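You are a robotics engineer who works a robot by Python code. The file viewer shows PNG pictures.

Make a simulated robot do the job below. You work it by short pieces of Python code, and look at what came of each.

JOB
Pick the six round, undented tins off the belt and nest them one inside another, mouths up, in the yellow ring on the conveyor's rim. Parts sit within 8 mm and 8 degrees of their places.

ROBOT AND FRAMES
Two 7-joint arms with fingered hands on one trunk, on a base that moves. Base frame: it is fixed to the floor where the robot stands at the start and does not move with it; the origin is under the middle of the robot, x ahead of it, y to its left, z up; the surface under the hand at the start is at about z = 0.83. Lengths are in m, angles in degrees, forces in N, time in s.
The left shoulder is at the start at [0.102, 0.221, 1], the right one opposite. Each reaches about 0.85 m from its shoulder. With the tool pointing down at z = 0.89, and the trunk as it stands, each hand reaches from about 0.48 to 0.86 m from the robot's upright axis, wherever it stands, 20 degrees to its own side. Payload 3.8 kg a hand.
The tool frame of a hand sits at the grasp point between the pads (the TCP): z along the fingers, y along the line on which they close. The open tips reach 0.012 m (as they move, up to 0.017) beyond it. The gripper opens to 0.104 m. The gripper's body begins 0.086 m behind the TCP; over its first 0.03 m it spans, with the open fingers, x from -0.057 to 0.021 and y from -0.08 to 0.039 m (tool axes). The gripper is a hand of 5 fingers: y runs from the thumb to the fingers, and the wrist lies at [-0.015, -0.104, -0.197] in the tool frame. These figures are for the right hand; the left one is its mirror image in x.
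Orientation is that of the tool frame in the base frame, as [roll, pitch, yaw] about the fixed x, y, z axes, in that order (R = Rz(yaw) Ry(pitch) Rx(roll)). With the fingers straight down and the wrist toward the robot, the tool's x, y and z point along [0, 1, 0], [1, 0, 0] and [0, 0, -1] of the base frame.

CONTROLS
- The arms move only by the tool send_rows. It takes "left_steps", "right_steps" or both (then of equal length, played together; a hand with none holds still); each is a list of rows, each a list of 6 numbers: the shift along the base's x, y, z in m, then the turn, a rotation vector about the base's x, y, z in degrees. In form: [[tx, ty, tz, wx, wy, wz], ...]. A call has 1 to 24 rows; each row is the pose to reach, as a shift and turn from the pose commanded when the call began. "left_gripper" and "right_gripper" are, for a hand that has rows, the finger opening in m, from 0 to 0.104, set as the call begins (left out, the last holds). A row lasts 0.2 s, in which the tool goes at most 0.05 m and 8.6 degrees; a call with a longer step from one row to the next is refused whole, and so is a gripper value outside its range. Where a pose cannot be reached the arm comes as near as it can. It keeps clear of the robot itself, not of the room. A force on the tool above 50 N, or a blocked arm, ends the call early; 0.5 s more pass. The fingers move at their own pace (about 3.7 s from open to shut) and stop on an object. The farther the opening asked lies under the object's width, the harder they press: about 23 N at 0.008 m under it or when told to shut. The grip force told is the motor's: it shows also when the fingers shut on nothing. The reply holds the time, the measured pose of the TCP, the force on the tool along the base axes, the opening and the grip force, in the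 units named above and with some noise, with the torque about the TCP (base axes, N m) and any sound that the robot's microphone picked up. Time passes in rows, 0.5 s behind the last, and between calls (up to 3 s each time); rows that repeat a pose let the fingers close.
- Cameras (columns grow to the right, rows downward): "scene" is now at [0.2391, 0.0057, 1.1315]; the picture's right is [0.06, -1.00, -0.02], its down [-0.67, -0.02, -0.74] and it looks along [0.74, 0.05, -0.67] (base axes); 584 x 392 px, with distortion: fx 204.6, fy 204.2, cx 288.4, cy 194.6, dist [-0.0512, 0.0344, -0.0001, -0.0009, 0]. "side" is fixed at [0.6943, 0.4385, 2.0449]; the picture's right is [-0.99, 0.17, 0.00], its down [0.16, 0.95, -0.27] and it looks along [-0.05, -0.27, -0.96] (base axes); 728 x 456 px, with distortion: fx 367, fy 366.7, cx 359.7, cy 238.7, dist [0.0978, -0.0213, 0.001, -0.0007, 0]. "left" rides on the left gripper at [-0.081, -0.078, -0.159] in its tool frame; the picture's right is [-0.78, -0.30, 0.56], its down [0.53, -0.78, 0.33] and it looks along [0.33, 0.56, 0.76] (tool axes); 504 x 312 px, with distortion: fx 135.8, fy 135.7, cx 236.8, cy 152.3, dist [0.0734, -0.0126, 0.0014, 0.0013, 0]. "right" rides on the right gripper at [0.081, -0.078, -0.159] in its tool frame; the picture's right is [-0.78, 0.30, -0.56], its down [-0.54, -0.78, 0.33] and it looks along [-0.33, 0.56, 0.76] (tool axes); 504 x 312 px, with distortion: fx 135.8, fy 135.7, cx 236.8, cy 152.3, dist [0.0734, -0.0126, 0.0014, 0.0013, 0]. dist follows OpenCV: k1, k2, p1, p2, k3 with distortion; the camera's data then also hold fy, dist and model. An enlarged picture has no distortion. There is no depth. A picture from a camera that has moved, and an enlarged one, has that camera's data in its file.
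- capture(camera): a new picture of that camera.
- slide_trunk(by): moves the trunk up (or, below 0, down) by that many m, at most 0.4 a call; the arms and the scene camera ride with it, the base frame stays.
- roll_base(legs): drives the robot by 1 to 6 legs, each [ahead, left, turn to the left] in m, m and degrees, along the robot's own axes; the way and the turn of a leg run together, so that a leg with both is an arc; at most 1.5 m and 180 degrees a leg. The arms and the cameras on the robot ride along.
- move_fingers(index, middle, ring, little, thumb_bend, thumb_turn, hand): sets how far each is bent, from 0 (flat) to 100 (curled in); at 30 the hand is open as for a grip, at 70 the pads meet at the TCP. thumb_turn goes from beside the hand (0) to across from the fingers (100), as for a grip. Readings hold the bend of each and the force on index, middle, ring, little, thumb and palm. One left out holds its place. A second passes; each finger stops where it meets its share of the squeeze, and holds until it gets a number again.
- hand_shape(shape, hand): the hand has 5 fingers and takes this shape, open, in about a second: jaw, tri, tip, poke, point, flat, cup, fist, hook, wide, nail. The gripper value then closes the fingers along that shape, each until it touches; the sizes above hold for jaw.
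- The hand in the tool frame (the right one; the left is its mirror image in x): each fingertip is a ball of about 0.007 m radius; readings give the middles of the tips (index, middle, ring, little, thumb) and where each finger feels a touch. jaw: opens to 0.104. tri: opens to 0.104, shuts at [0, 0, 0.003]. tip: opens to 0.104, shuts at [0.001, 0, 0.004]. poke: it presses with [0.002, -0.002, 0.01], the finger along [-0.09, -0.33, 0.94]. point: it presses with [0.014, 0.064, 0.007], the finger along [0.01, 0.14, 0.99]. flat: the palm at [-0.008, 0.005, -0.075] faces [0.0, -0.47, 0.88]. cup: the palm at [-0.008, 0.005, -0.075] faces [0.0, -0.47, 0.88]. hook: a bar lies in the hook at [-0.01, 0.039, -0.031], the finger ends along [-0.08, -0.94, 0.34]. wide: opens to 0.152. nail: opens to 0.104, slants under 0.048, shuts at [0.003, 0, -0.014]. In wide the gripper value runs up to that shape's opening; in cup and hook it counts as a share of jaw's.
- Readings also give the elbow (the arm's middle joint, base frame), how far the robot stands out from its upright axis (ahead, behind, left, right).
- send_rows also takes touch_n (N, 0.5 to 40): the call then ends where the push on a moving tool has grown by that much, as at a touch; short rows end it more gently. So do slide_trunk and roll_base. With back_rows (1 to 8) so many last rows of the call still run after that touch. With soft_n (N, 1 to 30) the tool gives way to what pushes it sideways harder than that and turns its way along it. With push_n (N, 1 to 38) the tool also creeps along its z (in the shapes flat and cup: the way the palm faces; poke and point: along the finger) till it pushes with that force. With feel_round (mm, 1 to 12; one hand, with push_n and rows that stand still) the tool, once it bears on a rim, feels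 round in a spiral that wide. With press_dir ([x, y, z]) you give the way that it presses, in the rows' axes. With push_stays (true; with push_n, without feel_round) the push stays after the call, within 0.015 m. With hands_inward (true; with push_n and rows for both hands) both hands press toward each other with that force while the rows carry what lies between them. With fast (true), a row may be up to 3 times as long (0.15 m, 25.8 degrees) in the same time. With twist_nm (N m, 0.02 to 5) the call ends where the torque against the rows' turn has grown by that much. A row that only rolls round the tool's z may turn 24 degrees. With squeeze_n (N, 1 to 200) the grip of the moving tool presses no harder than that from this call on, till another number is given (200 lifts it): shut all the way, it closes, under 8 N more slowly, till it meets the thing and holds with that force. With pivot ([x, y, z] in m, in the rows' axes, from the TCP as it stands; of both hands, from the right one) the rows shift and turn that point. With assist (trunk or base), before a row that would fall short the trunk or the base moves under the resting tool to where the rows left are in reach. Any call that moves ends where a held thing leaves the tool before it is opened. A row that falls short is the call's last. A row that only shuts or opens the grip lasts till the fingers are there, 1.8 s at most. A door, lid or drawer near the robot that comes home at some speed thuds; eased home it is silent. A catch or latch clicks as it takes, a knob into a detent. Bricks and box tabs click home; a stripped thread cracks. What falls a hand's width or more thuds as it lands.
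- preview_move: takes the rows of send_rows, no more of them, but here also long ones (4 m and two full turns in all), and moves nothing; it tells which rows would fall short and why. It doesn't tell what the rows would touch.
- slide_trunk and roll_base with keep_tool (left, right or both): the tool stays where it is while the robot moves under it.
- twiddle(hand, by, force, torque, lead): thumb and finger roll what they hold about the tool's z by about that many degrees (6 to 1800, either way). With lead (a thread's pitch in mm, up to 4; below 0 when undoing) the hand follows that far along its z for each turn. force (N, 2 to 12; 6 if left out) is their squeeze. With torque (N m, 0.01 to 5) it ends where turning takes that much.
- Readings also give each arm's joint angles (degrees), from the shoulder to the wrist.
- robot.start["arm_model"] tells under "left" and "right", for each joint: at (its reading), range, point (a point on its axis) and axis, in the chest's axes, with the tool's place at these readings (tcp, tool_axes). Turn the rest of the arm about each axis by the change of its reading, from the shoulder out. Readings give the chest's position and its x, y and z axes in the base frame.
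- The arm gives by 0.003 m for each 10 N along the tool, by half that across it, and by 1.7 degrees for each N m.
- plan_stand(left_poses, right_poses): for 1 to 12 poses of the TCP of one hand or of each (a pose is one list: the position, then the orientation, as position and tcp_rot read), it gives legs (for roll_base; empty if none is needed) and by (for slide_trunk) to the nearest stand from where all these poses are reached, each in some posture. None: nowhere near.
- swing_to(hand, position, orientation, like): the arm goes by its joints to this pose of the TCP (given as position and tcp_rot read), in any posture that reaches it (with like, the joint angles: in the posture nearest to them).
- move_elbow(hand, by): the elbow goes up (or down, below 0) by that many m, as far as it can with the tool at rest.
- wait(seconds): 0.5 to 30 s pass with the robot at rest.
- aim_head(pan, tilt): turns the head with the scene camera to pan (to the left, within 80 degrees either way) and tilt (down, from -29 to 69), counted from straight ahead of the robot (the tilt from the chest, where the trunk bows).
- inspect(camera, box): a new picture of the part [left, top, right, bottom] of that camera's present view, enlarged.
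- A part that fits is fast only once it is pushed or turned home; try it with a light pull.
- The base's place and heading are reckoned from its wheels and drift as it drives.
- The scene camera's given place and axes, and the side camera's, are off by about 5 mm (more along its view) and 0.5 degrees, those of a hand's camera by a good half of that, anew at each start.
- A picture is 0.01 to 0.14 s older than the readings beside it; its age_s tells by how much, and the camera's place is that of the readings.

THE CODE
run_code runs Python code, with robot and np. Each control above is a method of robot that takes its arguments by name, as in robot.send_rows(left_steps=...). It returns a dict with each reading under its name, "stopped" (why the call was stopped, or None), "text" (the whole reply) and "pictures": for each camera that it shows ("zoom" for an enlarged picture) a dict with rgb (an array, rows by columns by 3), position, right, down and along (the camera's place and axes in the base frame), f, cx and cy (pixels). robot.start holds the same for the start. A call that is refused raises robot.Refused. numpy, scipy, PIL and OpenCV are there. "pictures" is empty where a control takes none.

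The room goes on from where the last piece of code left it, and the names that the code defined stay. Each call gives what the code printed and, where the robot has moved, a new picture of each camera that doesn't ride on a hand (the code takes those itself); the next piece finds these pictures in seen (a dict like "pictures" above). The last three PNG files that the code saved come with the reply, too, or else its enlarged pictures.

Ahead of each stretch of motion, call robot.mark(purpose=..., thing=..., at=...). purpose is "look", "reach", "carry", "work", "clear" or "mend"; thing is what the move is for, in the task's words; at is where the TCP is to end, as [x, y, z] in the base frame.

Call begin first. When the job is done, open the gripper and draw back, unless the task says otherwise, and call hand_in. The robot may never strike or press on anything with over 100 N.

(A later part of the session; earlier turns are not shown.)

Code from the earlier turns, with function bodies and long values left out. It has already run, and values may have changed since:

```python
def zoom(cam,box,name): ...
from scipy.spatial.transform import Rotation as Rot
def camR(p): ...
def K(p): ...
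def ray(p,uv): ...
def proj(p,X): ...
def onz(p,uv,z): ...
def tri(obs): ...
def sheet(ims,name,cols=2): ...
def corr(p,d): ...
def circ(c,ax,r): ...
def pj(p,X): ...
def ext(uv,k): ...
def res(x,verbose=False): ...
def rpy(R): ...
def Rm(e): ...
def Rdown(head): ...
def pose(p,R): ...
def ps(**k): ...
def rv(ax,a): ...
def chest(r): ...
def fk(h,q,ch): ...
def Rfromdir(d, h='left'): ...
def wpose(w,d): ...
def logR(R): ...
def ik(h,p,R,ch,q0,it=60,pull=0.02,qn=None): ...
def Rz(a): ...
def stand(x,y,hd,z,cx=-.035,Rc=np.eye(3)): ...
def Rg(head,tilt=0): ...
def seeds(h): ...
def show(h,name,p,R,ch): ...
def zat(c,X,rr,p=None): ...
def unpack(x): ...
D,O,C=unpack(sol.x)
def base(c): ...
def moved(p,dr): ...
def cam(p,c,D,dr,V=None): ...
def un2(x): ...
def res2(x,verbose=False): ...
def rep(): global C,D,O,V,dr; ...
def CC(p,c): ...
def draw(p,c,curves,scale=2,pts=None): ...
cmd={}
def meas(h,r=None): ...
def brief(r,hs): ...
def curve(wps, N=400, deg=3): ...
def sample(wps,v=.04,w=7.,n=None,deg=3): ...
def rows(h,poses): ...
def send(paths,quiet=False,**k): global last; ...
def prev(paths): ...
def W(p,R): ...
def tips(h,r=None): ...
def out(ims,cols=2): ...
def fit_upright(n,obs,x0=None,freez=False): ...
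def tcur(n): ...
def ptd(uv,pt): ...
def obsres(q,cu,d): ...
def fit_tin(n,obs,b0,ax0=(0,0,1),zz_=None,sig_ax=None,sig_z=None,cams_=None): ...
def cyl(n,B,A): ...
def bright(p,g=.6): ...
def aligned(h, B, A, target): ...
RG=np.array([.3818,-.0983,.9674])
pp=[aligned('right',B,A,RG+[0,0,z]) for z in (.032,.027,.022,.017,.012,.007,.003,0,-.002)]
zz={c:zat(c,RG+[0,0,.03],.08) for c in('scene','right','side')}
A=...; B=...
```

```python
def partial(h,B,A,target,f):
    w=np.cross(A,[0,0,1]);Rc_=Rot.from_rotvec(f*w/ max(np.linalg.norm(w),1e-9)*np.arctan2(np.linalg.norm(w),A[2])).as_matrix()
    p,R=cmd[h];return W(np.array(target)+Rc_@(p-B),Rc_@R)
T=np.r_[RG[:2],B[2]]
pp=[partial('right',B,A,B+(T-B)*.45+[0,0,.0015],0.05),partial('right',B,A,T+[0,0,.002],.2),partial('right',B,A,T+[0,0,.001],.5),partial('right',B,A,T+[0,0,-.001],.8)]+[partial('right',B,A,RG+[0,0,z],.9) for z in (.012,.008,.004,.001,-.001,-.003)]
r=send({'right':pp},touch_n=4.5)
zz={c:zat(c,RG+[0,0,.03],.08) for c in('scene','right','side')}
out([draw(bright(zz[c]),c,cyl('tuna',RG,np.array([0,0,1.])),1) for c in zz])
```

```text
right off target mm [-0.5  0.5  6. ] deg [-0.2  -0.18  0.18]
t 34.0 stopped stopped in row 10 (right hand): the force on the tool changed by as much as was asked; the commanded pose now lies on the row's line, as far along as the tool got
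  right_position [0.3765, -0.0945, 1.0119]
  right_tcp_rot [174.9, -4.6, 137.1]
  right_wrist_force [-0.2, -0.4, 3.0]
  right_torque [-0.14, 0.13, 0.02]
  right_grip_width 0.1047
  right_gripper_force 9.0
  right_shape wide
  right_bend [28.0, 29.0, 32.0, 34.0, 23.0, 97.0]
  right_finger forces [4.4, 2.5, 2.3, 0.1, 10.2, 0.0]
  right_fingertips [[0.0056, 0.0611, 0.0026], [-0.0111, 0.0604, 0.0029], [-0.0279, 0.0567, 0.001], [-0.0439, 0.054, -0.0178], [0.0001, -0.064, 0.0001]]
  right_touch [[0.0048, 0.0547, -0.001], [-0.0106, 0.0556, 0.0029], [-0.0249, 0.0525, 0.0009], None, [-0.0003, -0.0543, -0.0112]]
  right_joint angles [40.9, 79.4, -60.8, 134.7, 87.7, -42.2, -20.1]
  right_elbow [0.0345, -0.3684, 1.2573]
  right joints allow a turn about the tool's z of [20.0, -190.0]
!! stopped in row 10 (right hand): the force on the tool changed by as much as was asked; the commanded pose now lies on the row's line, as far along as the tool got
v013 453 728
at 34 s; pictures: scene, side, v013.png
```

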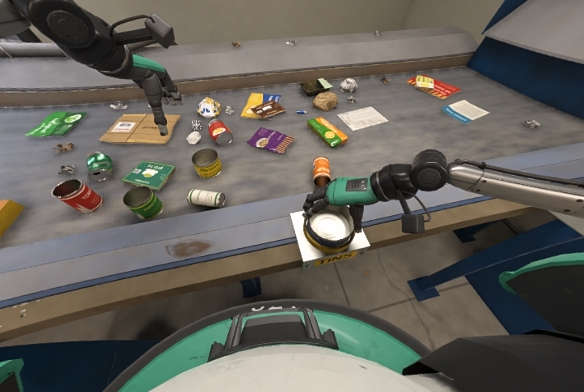

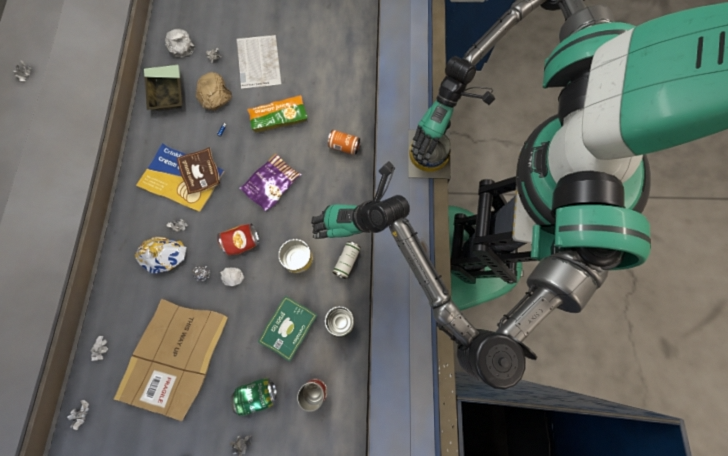

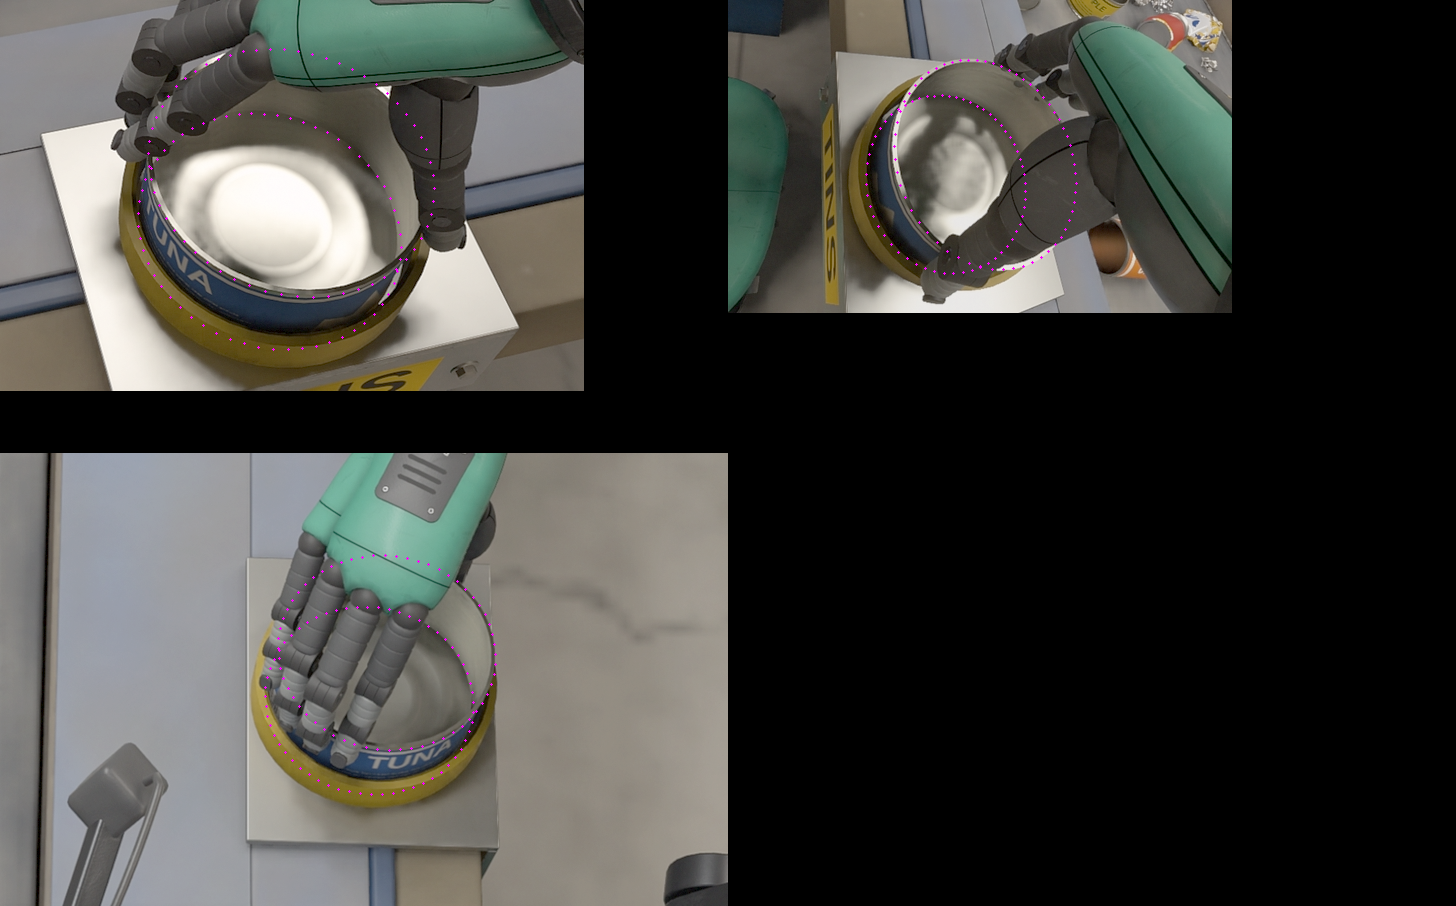

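```python
park=W([.60,-.34,1.07],Rg(62,-15))
robot.mark(purpose='clear',thing='largest tin (tuna)',at=park[0].tolist())
r=send({'right':[cmd['right']]},right_gripper=.13,quiet=True);print(r['right_finger forces'],r['right_fingertips'])
p,R=cmd['right']
pp=sample([cmd['right'],W(p+[0,0,.06],R),W(p+[.03,-.04,.09],Rg(50,-5)),park],v=.04);prev({'right':pp})
r=send({'right':pp})
o=O['pine'];Rp=Rg(-17);gp=o['b']+[0,0,o['h']-.0135]+Rp@[-.004,0,0]
robot.mark(purpose='reach',thing='second tin (pineapple)',at=gp.tolist())
last=robot.hand_shape(shape='wide',hand='left')
pp=sample([cmd['left'],W(gp+[-.05,.005,.17],Rp),W(gp+[0,0,.10],Rp),W(gp+[0,0,.045],Rp)],v=.04);prev({'left':pp+[W(gp,Rp)]})
r=send({'left':pp},left_gripper=.125)
zz={c:zat(c,gp,.085) for c in('scene','left','side')}
zr=zat('scene',RG+[0,0,.03],.08)
out([draw(zz[c],c,tcur('pine'),1,pts=tips('left')) for c in zz]+[draw(bright(zr),'scene',cyl('tuna',RG,np.array([0,0,1.])),1)])
```

```text
right off target mm [ 1.6 -0.6 -0.6] deg [ 0.15 -0.28 -0.12]
[0.0, 0.0, 0.1, 0.1, 0.0, 0.0] [[0.0059, 0.0723, -0.0056], [-0.0107, 0.0721, -0.0038], [-0.0275, 0.0718, -0.0071], [-0.043, 0.0666, -0.0258], [-0.0004, -0.0737, -0.0061]]
every row is in reach
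right fingertips at the last pose, as now bent (base frame): [[0.628, -0.273, 1.074], [0.643, -0.281, 1.077], [0.656, -0.288, 1.084], [0.662, -0.298, 1.106], [0.565, -0.404, 1.075]]
right off target mm [ 3.1 -0.3 -0.1] deg [ 0.62  0.35 -0.1 ]
t 37.9 stopped None
  right_position [0.6031, -0.3403, 1.0699]
  right_tcp_rot [179.6, 14.4, 151.8]
  right_wrist_force [-0.6, 0.9, -0.2]
  right_torque [-0.03, 0.02, 0.05]
  right_grip_width 0.1303
  right_gripper_force 0.1
  right_shape wide
  right_bend [23.0, 23.0, 21.0, 16.0, 0.0, 100.0]
  right_finger forces [0.0, 0.0, 0.0, 0.0, 0.1, 0.1]
  right_fingertips [[0.0059, 0.0723, -0.0056], [-0.0107, 0.0721, -0.0038], [-0.0284, 0.0726, -0.0081], [-0.0427, 0.0671, -0.0271], [-0.0004, -0.0737, -0.0061]]
  right_joint angles [66.0, 44.3, -51.7, 61.1, 97.5, -75.5, -80.2]
  right_elbow [0.2079, -0.3254, 1.2298]
  right joints allow a turn about the tool's z of [230.0, -40.0]
every row is in reach
left fingertips at the last pose, as now bent (base frame): [[0.938, 0.104, 0.9], [0.941, 0.121, 0.898], [0.947, 0.137, 0.902], [0.946, 0.155, 0.922], [0.782, 0.158, 0.901]]
left off target mm [-1.9 -0.1  2.9] deg [ 0.   0.  -0.2]
t 41.3 stopped None
  left_position [0.8594, 0.1335, 0.9336]
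  left_tcp_rot [-180.0, 0.0, 72.8]
  left_wrist_force [-0.5, 0.0, 0.4]
  left_torque [0.04, 0.0, 0.01]
  left_grip_width 0.1258
  left_gripper_force 0.0
  left_shape wide
  left_bend [24.0, 24.0, 23.0, 20.0, 0.0, 100.0]
  left_finger forces [0.0, 0.0, 0.1, 0.1, 0.0, 0.0]
  left_fingertips [[-0.0068, 0.0681, -0.0032], [0.0106, 0.0695, -0.0021], [0.0272, 0.0699, -0.006], [0.043, 0.0638, -0.0236], [0.0001, -0.0701, -0.0035]]
  left_joint angles [70.7, 29.8, -83.8, 49.8, 58.5, -42.9, 34.5]
  left_elbow [0.5063, 0.3614, 1.2165]
  left joints allow a turn about the tool's z of [30.0, -50.0]
v014 453 728
at 41 s; pictures: scene, side, v014.png
```

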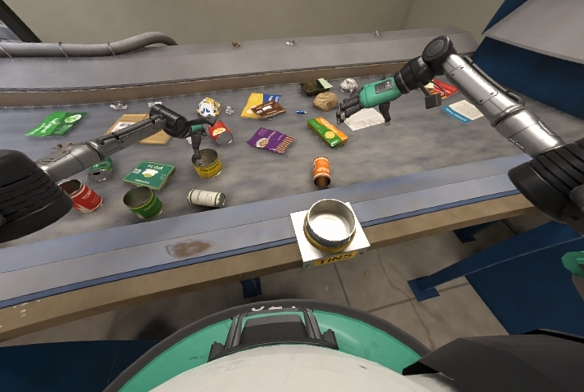

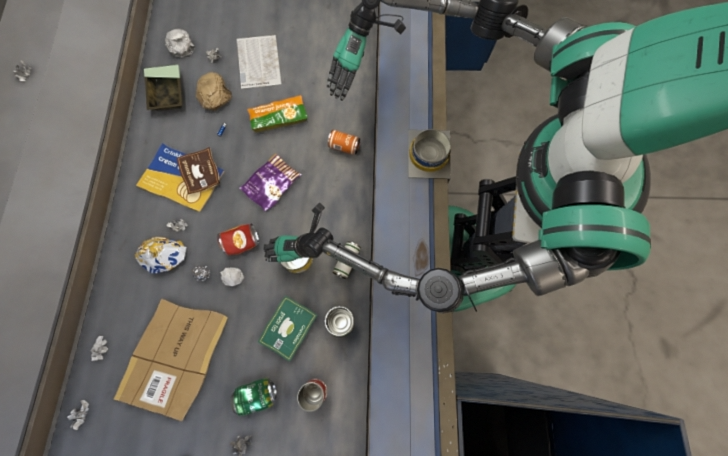

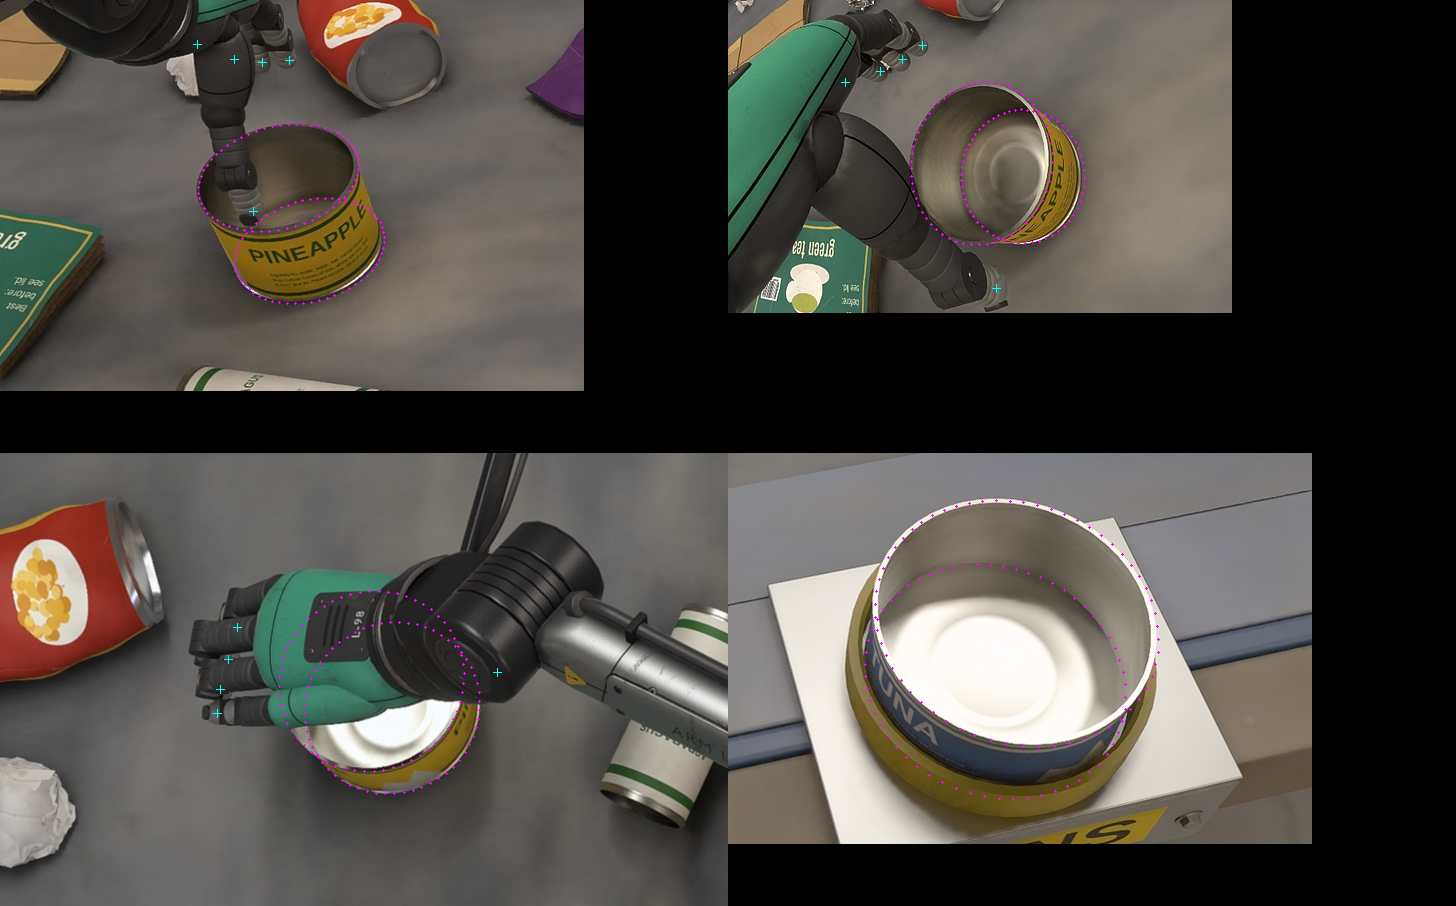

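```python
r=send({'left':sample([cmd['left'],W(gp,Rp)],v=.02)},left_gripper=.118)
zz={c:zat(c,gp,.085) for c in('scene','left')}
out([draw(zz[c],c,tcur('pine'),1,pts=tips('left')) for c in zz])
```

```text
left off target mm [0.4 0.1 0.5] deg [-0.03 -0.1  -0.2 ]
t 42.5 stopped None
  left_position [0.8617, 0.1337, 0.8862]
  left_tcp_rot [179.9, 0.0, 72.8]
  left_wrist_force [0.2, 0.4, -0.1]
  left_torque [-0.02, 0.01, -0.01]
  left_grip_width 0.1185
  left_gripper_force 0.1
  left_shape wide
  left_bend [27.0, 26.0, 25.0, 25.0, 11.0, 97.0]
  left_finger forces [0.1, 0.0, 0.0, 0.0, 0.0, 0.0]
  left_fingertips [[-0.0057, 0.0658, -0.0028], [0.0105, 0.066, 0.0003], [0.0265, 0.0669, -0.0045], [0.0425, 0.06, -0.0217], [-0.0002, -0.066, -0.0023]]
  left_joint angles [66.7, 24.3, -82.8, 39.2, 59.5, -37.0, 30.1]
  left_elbow [0.5008, 0.339, 1.1944]
  left joints allow a turn about the tool's z of [10.0, -40.0]
v015 391 584
at 43 s; pictures: scene, side, v015.png
```

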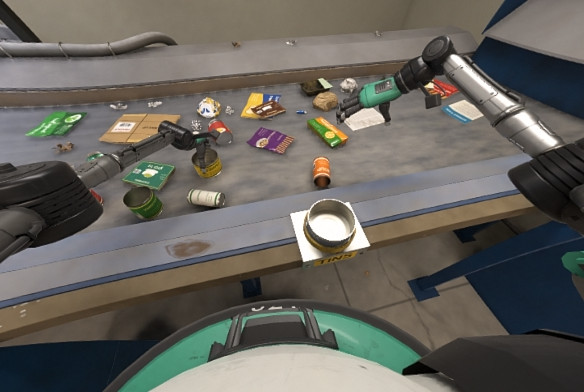

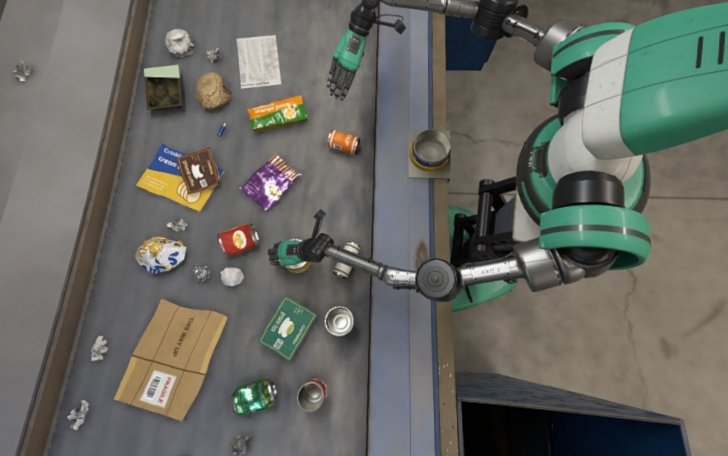

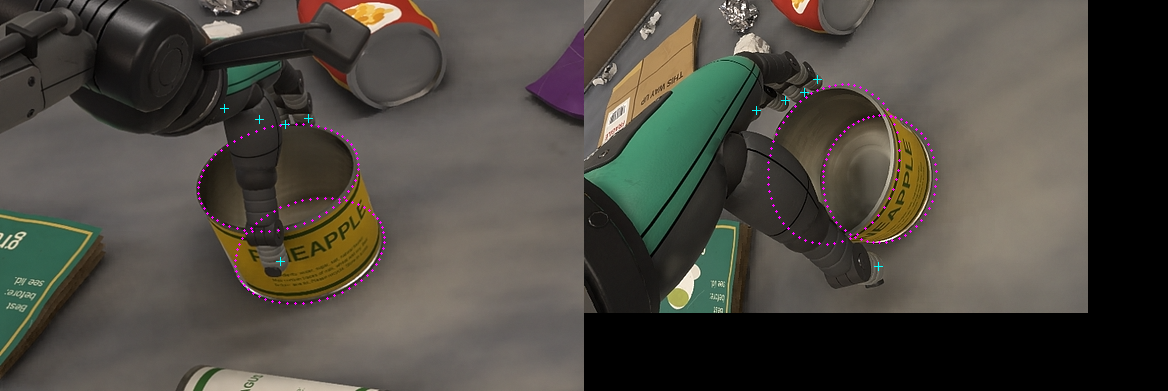

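```python
def held(h):
    f=last[h+'_finger forces'];return f[4]>3 and sum(f[:4])>3
def elbows(h,pp):
    q=np.array(last[h+'_joint angles']);ch=chest(last);L=[]
    for p,R in pp:
        q,e,pts=ik(h,p,R,ch,q,it=30,pull=0);L.append(np.r_[p,pts[3],pts[5],e])
    print(np.array(L).round(3)[::2]);print(q.round())
r=send({'left':[cmd['left']]},left_gripper=.086,squeeze_n=9)
if held('left'):
    Rl=Rg(-72);hov=np.r_[RG[:2],1.0184+.014+.055]+Rl@[-.004,0,0]
    robot.mark(purpose='carry',thing='second tin (pineapple)',at=[hov[0],hov[1],1.028])
    wp=[cmd['left'],W(gp+[-.003,0,.08],Rp),W([.78,.11,1.11],Rg(-25)),W([.52,-.02,1.14],Rg(-58)),W(hov+[0,0,.05],Rl),W(hov,Rl)]
    pp=sample(wp,v=.038);print(len(pp));prev({'left':pp});elbows('left',pp)
    r=send({'left':pp})
    zz={c:zat(c,RG+[0,0,.07],.09) for c in('scene','left','side','right')}
    out([draw(bright(zz[c]),c,[],1) for c in zz])
```

```text
left off target mm [1.  0.3 1.4] deg [ 0.07 -0.12 -0.2 ]
t 43.8 stopped None
  left_position [0.8623, 0.1339, 0.8871]
  left_tcp_rot [179.9, -0.1, 72.8]
  left_wrist_force [0.1, 0.8, 2.0]
  left_mean force [0.07, 0.06, 1.02]
  left_torque [-0.02, -0.04, -0.04]
  left_grip_width 0.1025
  left_gripper_force 9.2
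  left_shape wide
  left_bend [30.0, 33.0, 34.0, 35.0, 33.0, 98.0]
  left_finger forces [8.5, 0.2, 0.1, 0.0, 9.2, 0.0]
  left_fingertips [[-0.0056, 0.0589, 0.0031], [0.011, 0.0562, 0.0042], [0.0266, 0.0542, 0.0004], [0.0434, 0.0533, -0.0169], [-0.0003, -0.0577, 0.002]]
  left_touch [[-0.0065, 0.0478, -0.0116], None, None, None, [-0.0014, -0.049, -0.0104]]
  left_joint angles [66.7, 24.3, -82.8, 39.3, 59.3, -36.9, 30.3]
  left_elbow [0.4967, 0.3394, 1.1977]
  left joints allow a turn about the tool's z of [10.0, -40.0]
20
every row is in reach
left fingertips at the last pose, as now bent (base frame): [[0.391, -0.157, 1.086], [0.406, -0.149, 1.085], [0.42, -0.142, 1.089], [0.435, -0.137, 1.106], [0.36, -0.044, 1.087]]
[[ 0.86   0.133  0.901  0.502  0.346  1.202  0.765  0.178  1.098  0.   ]
 [ 0.845  0.129  0.967  0.506  0.387  1.23   0.751  0.176  1.164  0.   ]
 [ 0.809  0.116  1.031  0.504  0.419  1.254  0.718  0.17   1.228  0.   ]
 [ 0.755  0.094  1.08   0.501  0.439  1.27   0.671  0.157  1.277  0.   ]
 [ 0.692  0.065  1.109  0.499  0.445  1.279  0.617  0.139  1.306  0.   ]
 [ 0.626  0.032  1.125  0.503  0.438  1.283  0.562  0.116  1.322  0.   ]
 [ 0.559 -0.002  1.132  0.51   0.416  1.285  0.507  0.09   1.33   0.   ]
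 [ 0.492 -0.037  1.136  0.517  0.38   1.286  0.453  0.061  1.333  0.   ]
 [ 0.426 -0.073  1.132  0.52   0.332  1.284  0.399  0.029  1.329  0.   ]
 [ 0.38  -0.099  1.099  0.515  0.295  1.269  0.361  0.005  1.297  0.   ]]
[ 82.  17. -87. 121.  53. -72.  55.]
left off target mm [ 458.7  225.1 -102.9] deg [ 0.22 -0.22 52.7 ]
t 44.9 stopped stopped in row 4 (left hand): the held thing left the tool; the commanded pose is now the measured one
  left_position [0.8367, 0.1256, 0.9845]
  left_tcp_rot [-180.0, -0.3, 70.7]
  left_wrist_force [-0.9, -0.1, 0.1]
  left_torque [0.0, 0.01, -0.04]
  left_grip_width 0.0887
  left_gripper_force 0.1
  left_shape wide
  left_bend [36.0, 37.0, 37.0, 38.0, 38.0, 98.0]
  left_finger forces [0.1, 0.0, 0.0, 0.0, 0.0, 0.0]
  left_fingertips [[-0.0062, 0.0479, 0.0052], [0.0106, 0.05, 0.0034], [0.0279, 0.0514, 0.0011], [0.0421, 0.0503, -0.0152], [0.0002, -0.0498, 0.0028]]
  left_joint angles [74.7, 36.8, -84.3, 64.6, 57.2, -49.8, 38.9]
  left_elbow [0.5085, 0.3948, 1.2438]
  left joints allow a turn about the tool's z of [50.0, -70.0]
!! stopped in row 4 (left hand): the held thing left the tool; the commanded pose is now the measured one
v016 453 728
at 45 s; pictures: scene, side, v016.png
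```

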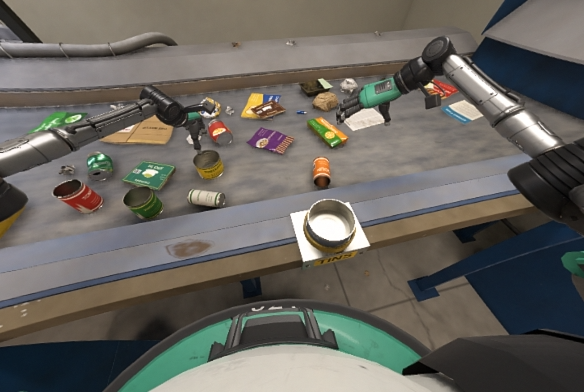

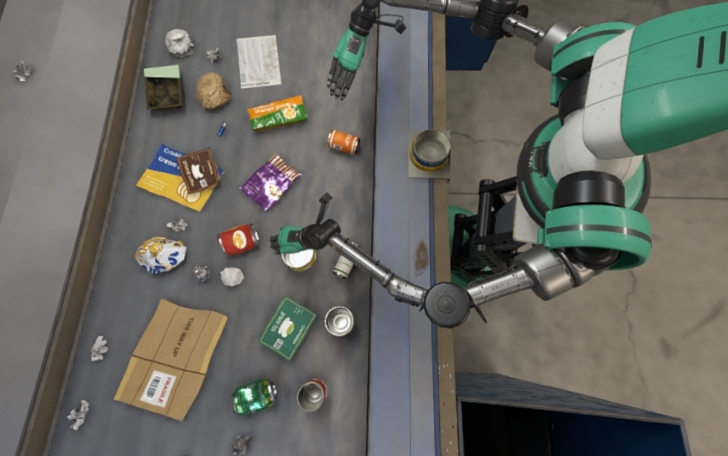

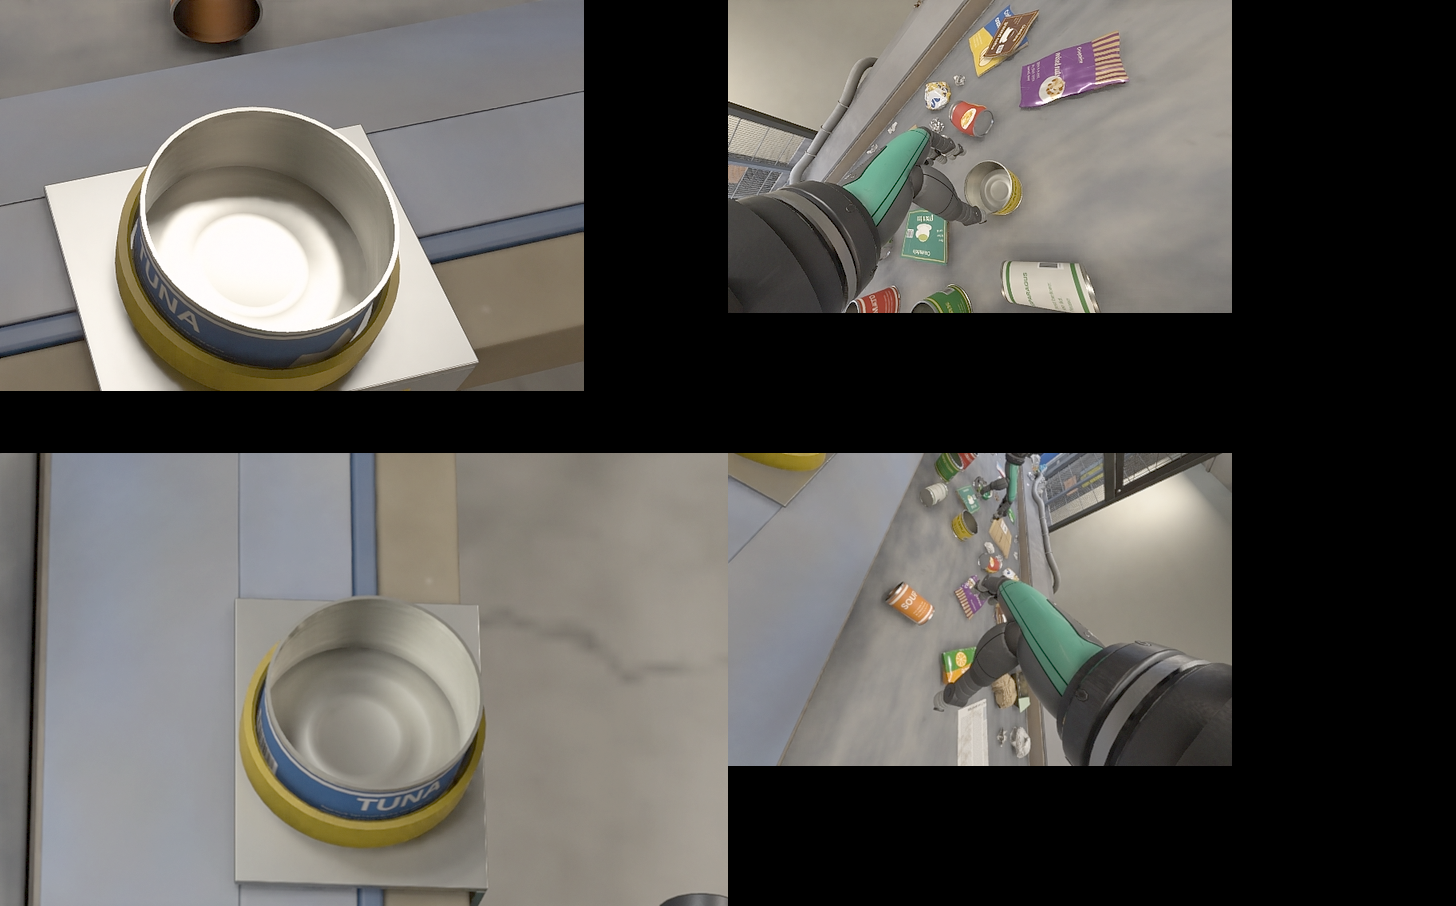

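```python
zz={c:zat(c,[.85,.135,.875],.075) for c in('scene','left','side')}
out([draw(zz[c],c,[],1) for c in zz])
```

```text
v017 453 728
at 45 s; pictures: v017.png
```

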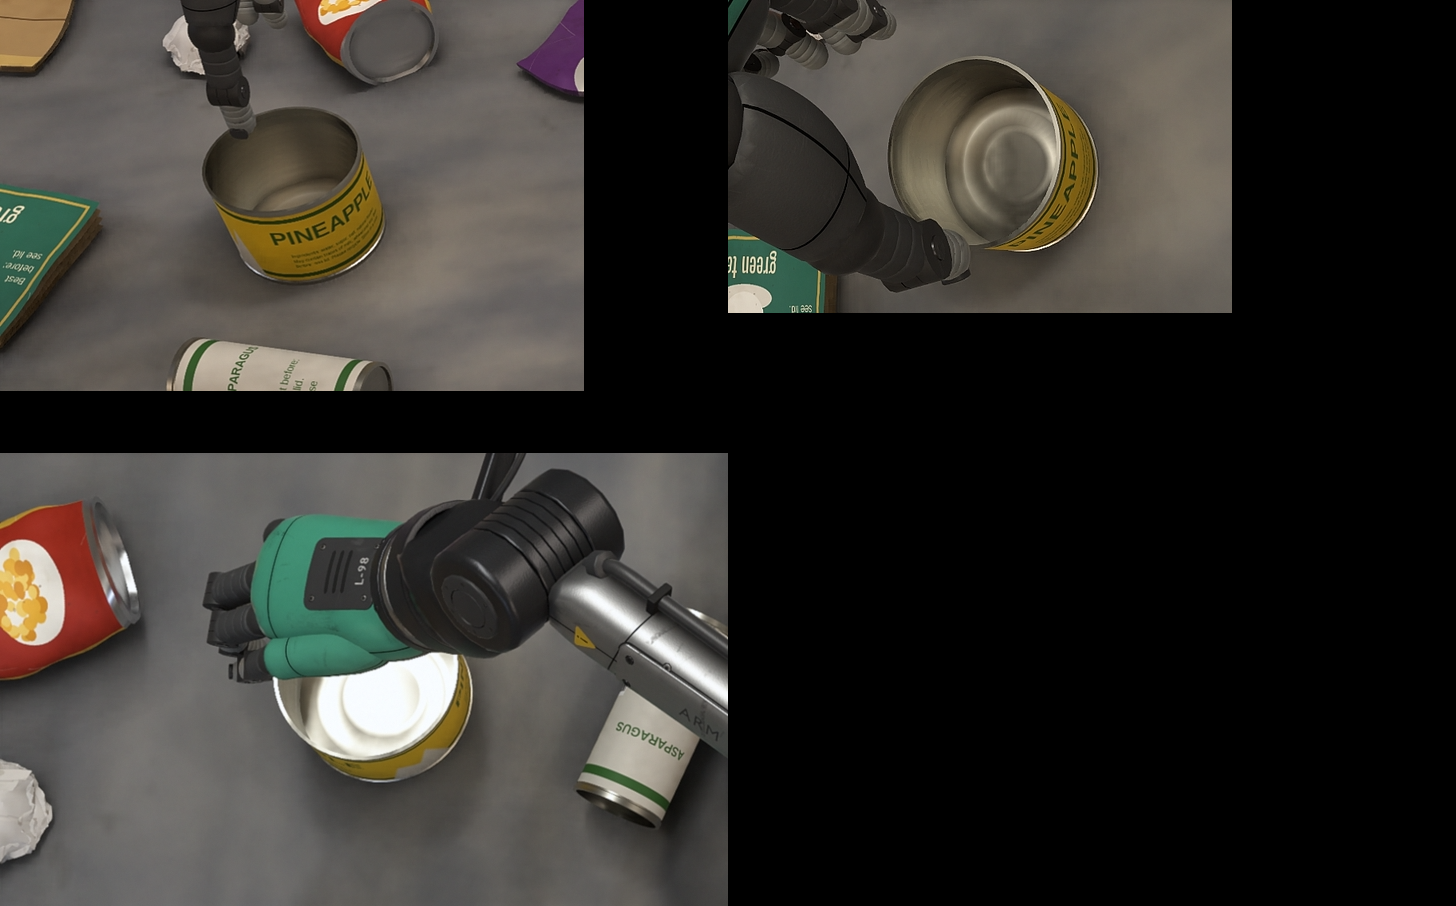

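```python
xy=fit_upright('pine',[(zz['scene'],'scene',1,dict(l=202,t=106)),(zz['scene'],'scene',0,dict(r=386,b=284)),(zz['left'],'left',1,dict(l=159,t=56)),(zz['left'],'left',0,dict(r=371,b=252)),(zz['side'],'side',1,dict(l=273)),(zz['side'],'side',0,dict(r=473,b=330))])
O['pine']['b']=np.r_[xy,O['pine']['b'][2]]
o=O['pine'];gp=o['b']+[0,0,o['h']-.0165]+Rp@[-.007,0,0]
robot.mark(purpose='mend',thing='second tin (pineapple)',at=gp.tolist())
pp=sample([cmd['left'],W(gp+[0,0,.075],Rp),W(gp+[0,0,.04],Rp),W(gp,Rp)],n=8);print(np.array([p for p,R in pp]))
r=send({'left':pp},left_gripper=.116)
zz={c:zat(c,gp,.085) for c in('scene','left')}
out([draw(zz[c],c,tcur('pine'),1,pts=tips('left')) for c in zz])
```

```text
pine [0.8525 0.1342] [ 0.2  1.4  0.1  1.3  1.2 -0.9 -0.  -1.8  0.5 -0.2  2.3]
[[0.8395 0.126  0.9785]
 [0.8439 0.1266 0.966 ]
 [0.8473 0.127  0.9497]
 [0.8493 0.1273 0.9332]
 [0.8501 0.1274 0.9166]
 [0.8505 0.1275 0.9   ]
 [0.8505 0.1275 0.8881]
 [0.8505 0.1275 0.8827]]
left off target mm [ 0.1  0.8 -0.6] deg [ 0.1  -0.03 -0.1 ]
t 47.1 stopped None
  left_position [0.8506, 0.1283, 0.8821]
  left_tcp_rot [180.0, -0.1, 72.9]
  left_wrist_force [-0.6, -0.2, 0.1]
  left_torque [0.01, 0.03, 0.0]
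  left_grip_width 0.1124
  left_gripper_force 0.0
  left_shape wide
  left_bend [25.0, 27.0, 26.0, 24.0, 16.0, 97.0]
  left_finger forces [0.0, 0.0, 0.0, 0.0, 0.1, 0.0]
  left_fingertips [[-0.0059, 0.0642, 0.0007], [0.0113, 0.0657, 0.0002], [0.0273, 0.0655, -0.0029], [0.0434, 0.0621, -0.0236], [0.0, -0.0645, -0.0018]]
  left_joint angles [66.1, 25.8, -83.5, 43.7, 55.8, -37.8, 35.2]
  left_elbow [0.498, 0.3458, 1.1959]
  left joints allow a turn about the tool's z of [10.0, -40.0]
v018 391 584
at 47 s; pictures: scene, side, v018.png
```

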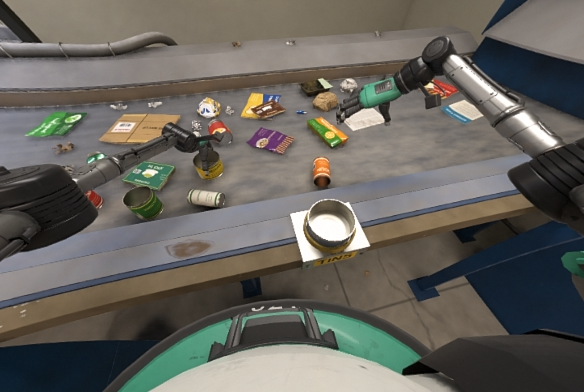

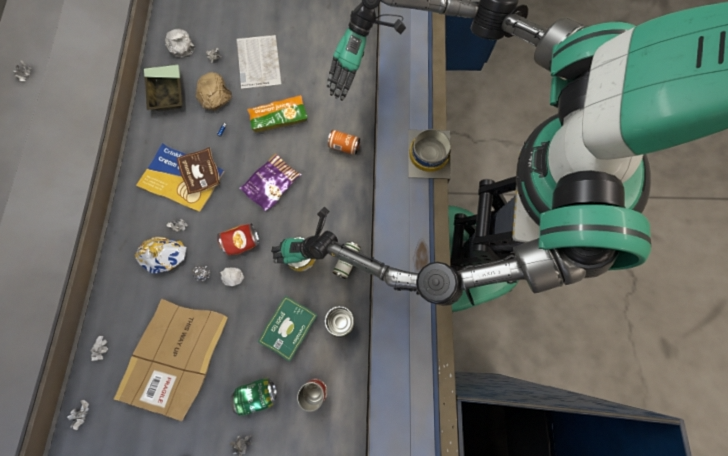

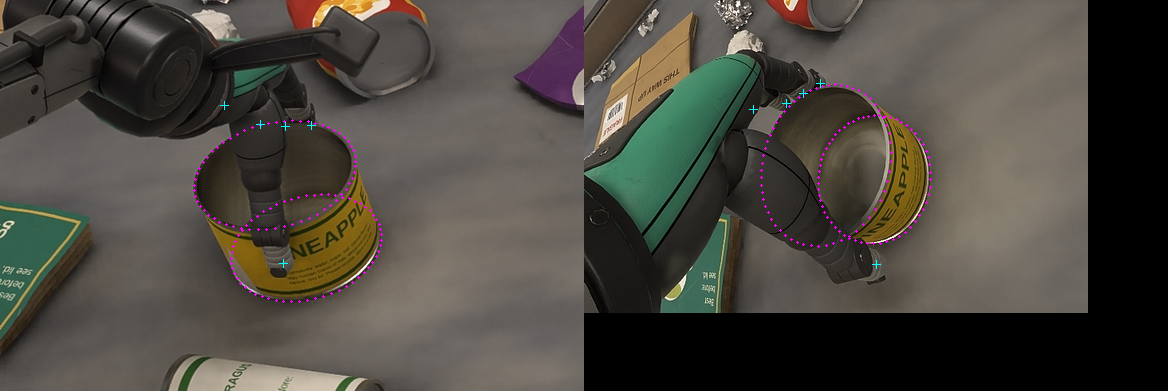

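```python
last=robot.move_fingers(hand='left',index=30,middle=42,ring=44,thumb_bend=40);brief(last,['left'])
zz={c:zat(c,gp,.085) for c in('scene','left')}
out([draw(zz[c],c,tcur('pine'),1,pts=tips('left')) for c in zz])
```

```text
t 48.4 stopped None
  left_position [0.8508, 0.1281, 0.8817]
  left_tcp_rot [179.9, -0.1, 72.8]
  left_wrist_force [0.7, 0.2, -0.4]
  left_mean force [0.13, 0.0, 0.12]
  left_torque [0.03, -0.01, 0.0]
  left_grip_width 0.1068
  left_gripper_force 1.9
  left_shape fingers
  left_bend [32.0, 39.0, 41.0, 24.0, 38.0, 97.0]
  left_finger forces [0.0, 2.3, 0.1, 0.0, 2.2, 0.1]
  left_fingertips [[-0.006, 0.0583, 0.0027], [0.0114, 0.0479, 0.003], [0.028, 0.0452, 0.0009], [0.0434, 0.0621, -0.0236], [-0.0026, -0.0636, -0.0007]]
  left_touch [None, [0.0108, 0.0421, 0.0028], None, None, [-0.0015, -0.0535, -0.0145]]
  left_joint angles [66.0, 25.7, -83.5, 43.5, 55.8, -37.7, 35.1]
  left_elbow [0.4987, 0.3432, 1.1925]
v019 391 584
at 48 s; pictures: scene, side, v019.png
```

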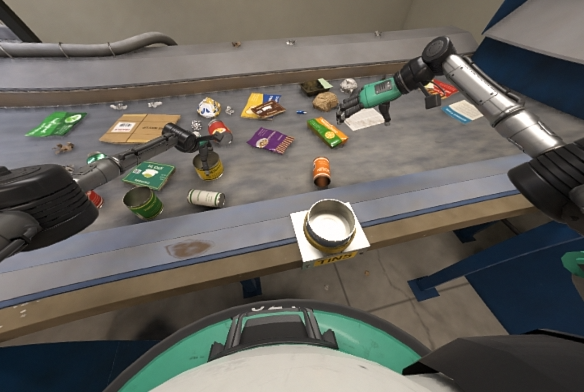

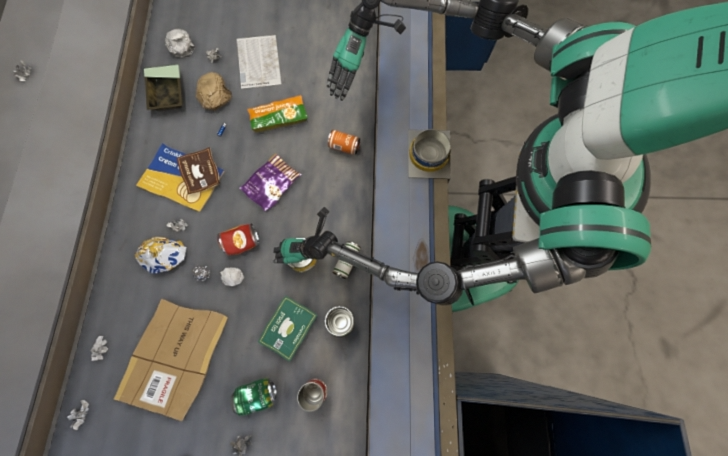

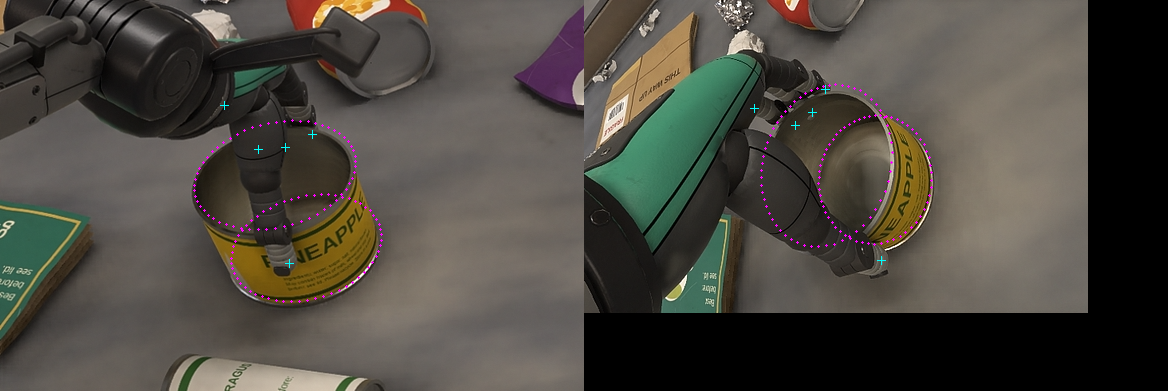

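```python
r=send({'left':[cmd['left']]},left_gripper=.08,squeeze_n=16)
zz={c:zat(c,gp,.085) for c in('scene','left')}
out([draw(zz[c],c,tcur('pine'),1,pts=tips('left')) for c in zz])
```

```text
left off target mm [-0.2  0.2  0.6] deg [ 0.07 -0.12 -0.2 ]
t 49.5 stopped None
  left_position [0.8503, 0.1277, 0.8833]
  left_tcp_rot [179.9, -0.1, 72.8]
  left_wrist_force [-1.0, 1.0, 3.0]
  left_mean force [-0.37, 0.21, 1.72]
  left_torque [-0.03, -0.08, -0.01]
  left_grip_width 0.0915
  left_gripper_force 16.3
  left_shape wide
  left_bend [33.0, 38.0, 39.0, 41.0, 36.0, 97.0]
  left_finger forces [12.4, 5.3, 0.0, 0.1, 18.2, 0.0]
  left_fingertips [[-0.0062, 0.0541, 0.0036], [0.0108, 0.0496, 0.004], [0.0273, 0.0471, -0.0001], [0.0429, 0.0473, -0.0146], [-0.0011, -0.0602, 0.0012]]
  left_touch [[-0.006, 0.0422, -0.0136], [0.0103, 0.044, 0.0043], None, None, [-0.001, -0.0523, -0.0135]]
  left_joint angles [66.1, 25.8, -83.5, 43.7, 55.8, -37.8, 35.2]
  left_elbow [0.4987, 0.3432, 1.1925]
  left joints allow a turn about the tool's z of [10.0, -40.0]
v020 391 584
at 50 s; pictures: scene, side, v020.png
```

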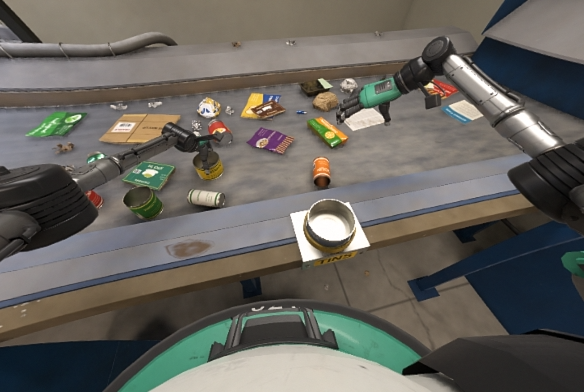

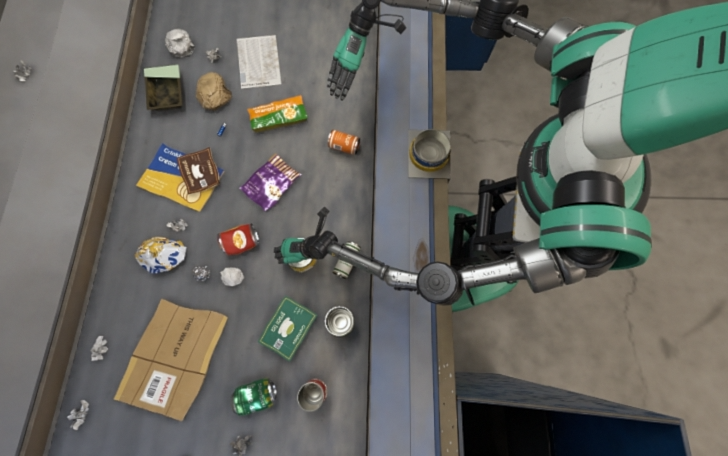

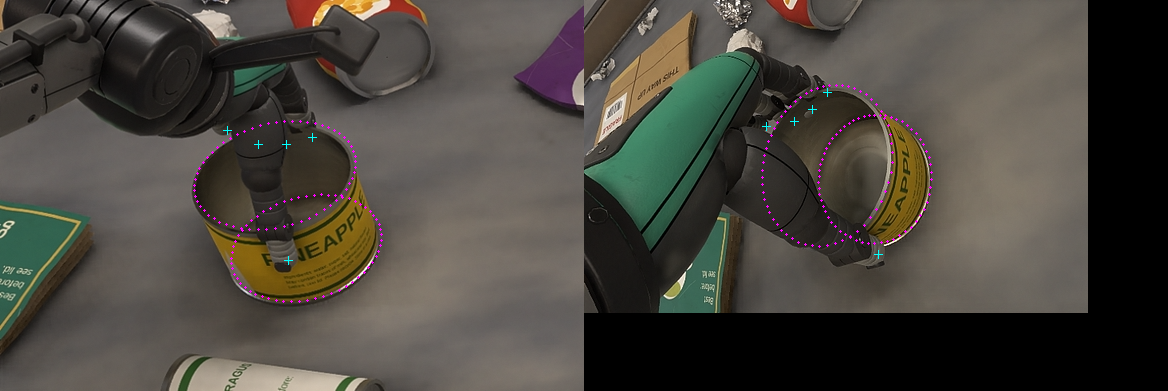

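```python
robot.mark(purpose='carry',thing='second tin (pineapple)',at=[RG[0],RG[1],1.03])
r=send({'left':[W(gp+[-.001*k*k/4,0,z],Rp) for k,z in enumerate((.003,.009,.018,.03))]})
zz={c:zat(c,cmd['left'][0]-[0,0,.015],.08) for c in('scene','left','side')}
out([draw(zz[c],c,[],1,pts=tips('left')) for c in zz])
```

```text
left off target mm [ 1.2 -0.1  0.3] deg [ 0.07 -0.12 -0.1 ]
t 50.7 stopped None
  left_position [0.8494, 0.1274, 0.913]
  left_tcp_rot [179.9, -0.1, 72.9]
  left_wrist_force [-0.6, -0.5, -0.6]
  left_torque [-0.03, 0.04, 0.01]
  left_grip_width 0.0915
  left_gripper_force 16.7
  left_shape wide
  left_bend [33.0, 38.0, 39.0, 41.0, 36.0, 97.0]
  left_finger forces [11.4, 5.8, 0.0, 0.0, 17.3, 0.1]
  left_fingertips [[-0.0062, 0.0541, 0.0036], [0.0108, 0.0496, 0.004], [0.0273, 0.0471, -0.0001], [0.0429, 0.0473, -0.0146], [-0.0004, -0.0591, 0.001]]
  left_touch [[-0.0058, 0.042, -0.0141], [0.0102, 0.0444, 0.0044], None, None, [-0.0014, -0.0526, -0.0146]]
  left_joint angles [69.2, 29.8, -85.5, 51.2, 55.8, -41.4, 38.7]
  left_elbow [0.5024, 0.3629, 1.21]
  left joints allow a turn about the tool's z of [20.0, -50.0]
v021 453 728
at 51 s; pictures: scene, side, v021.png
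```

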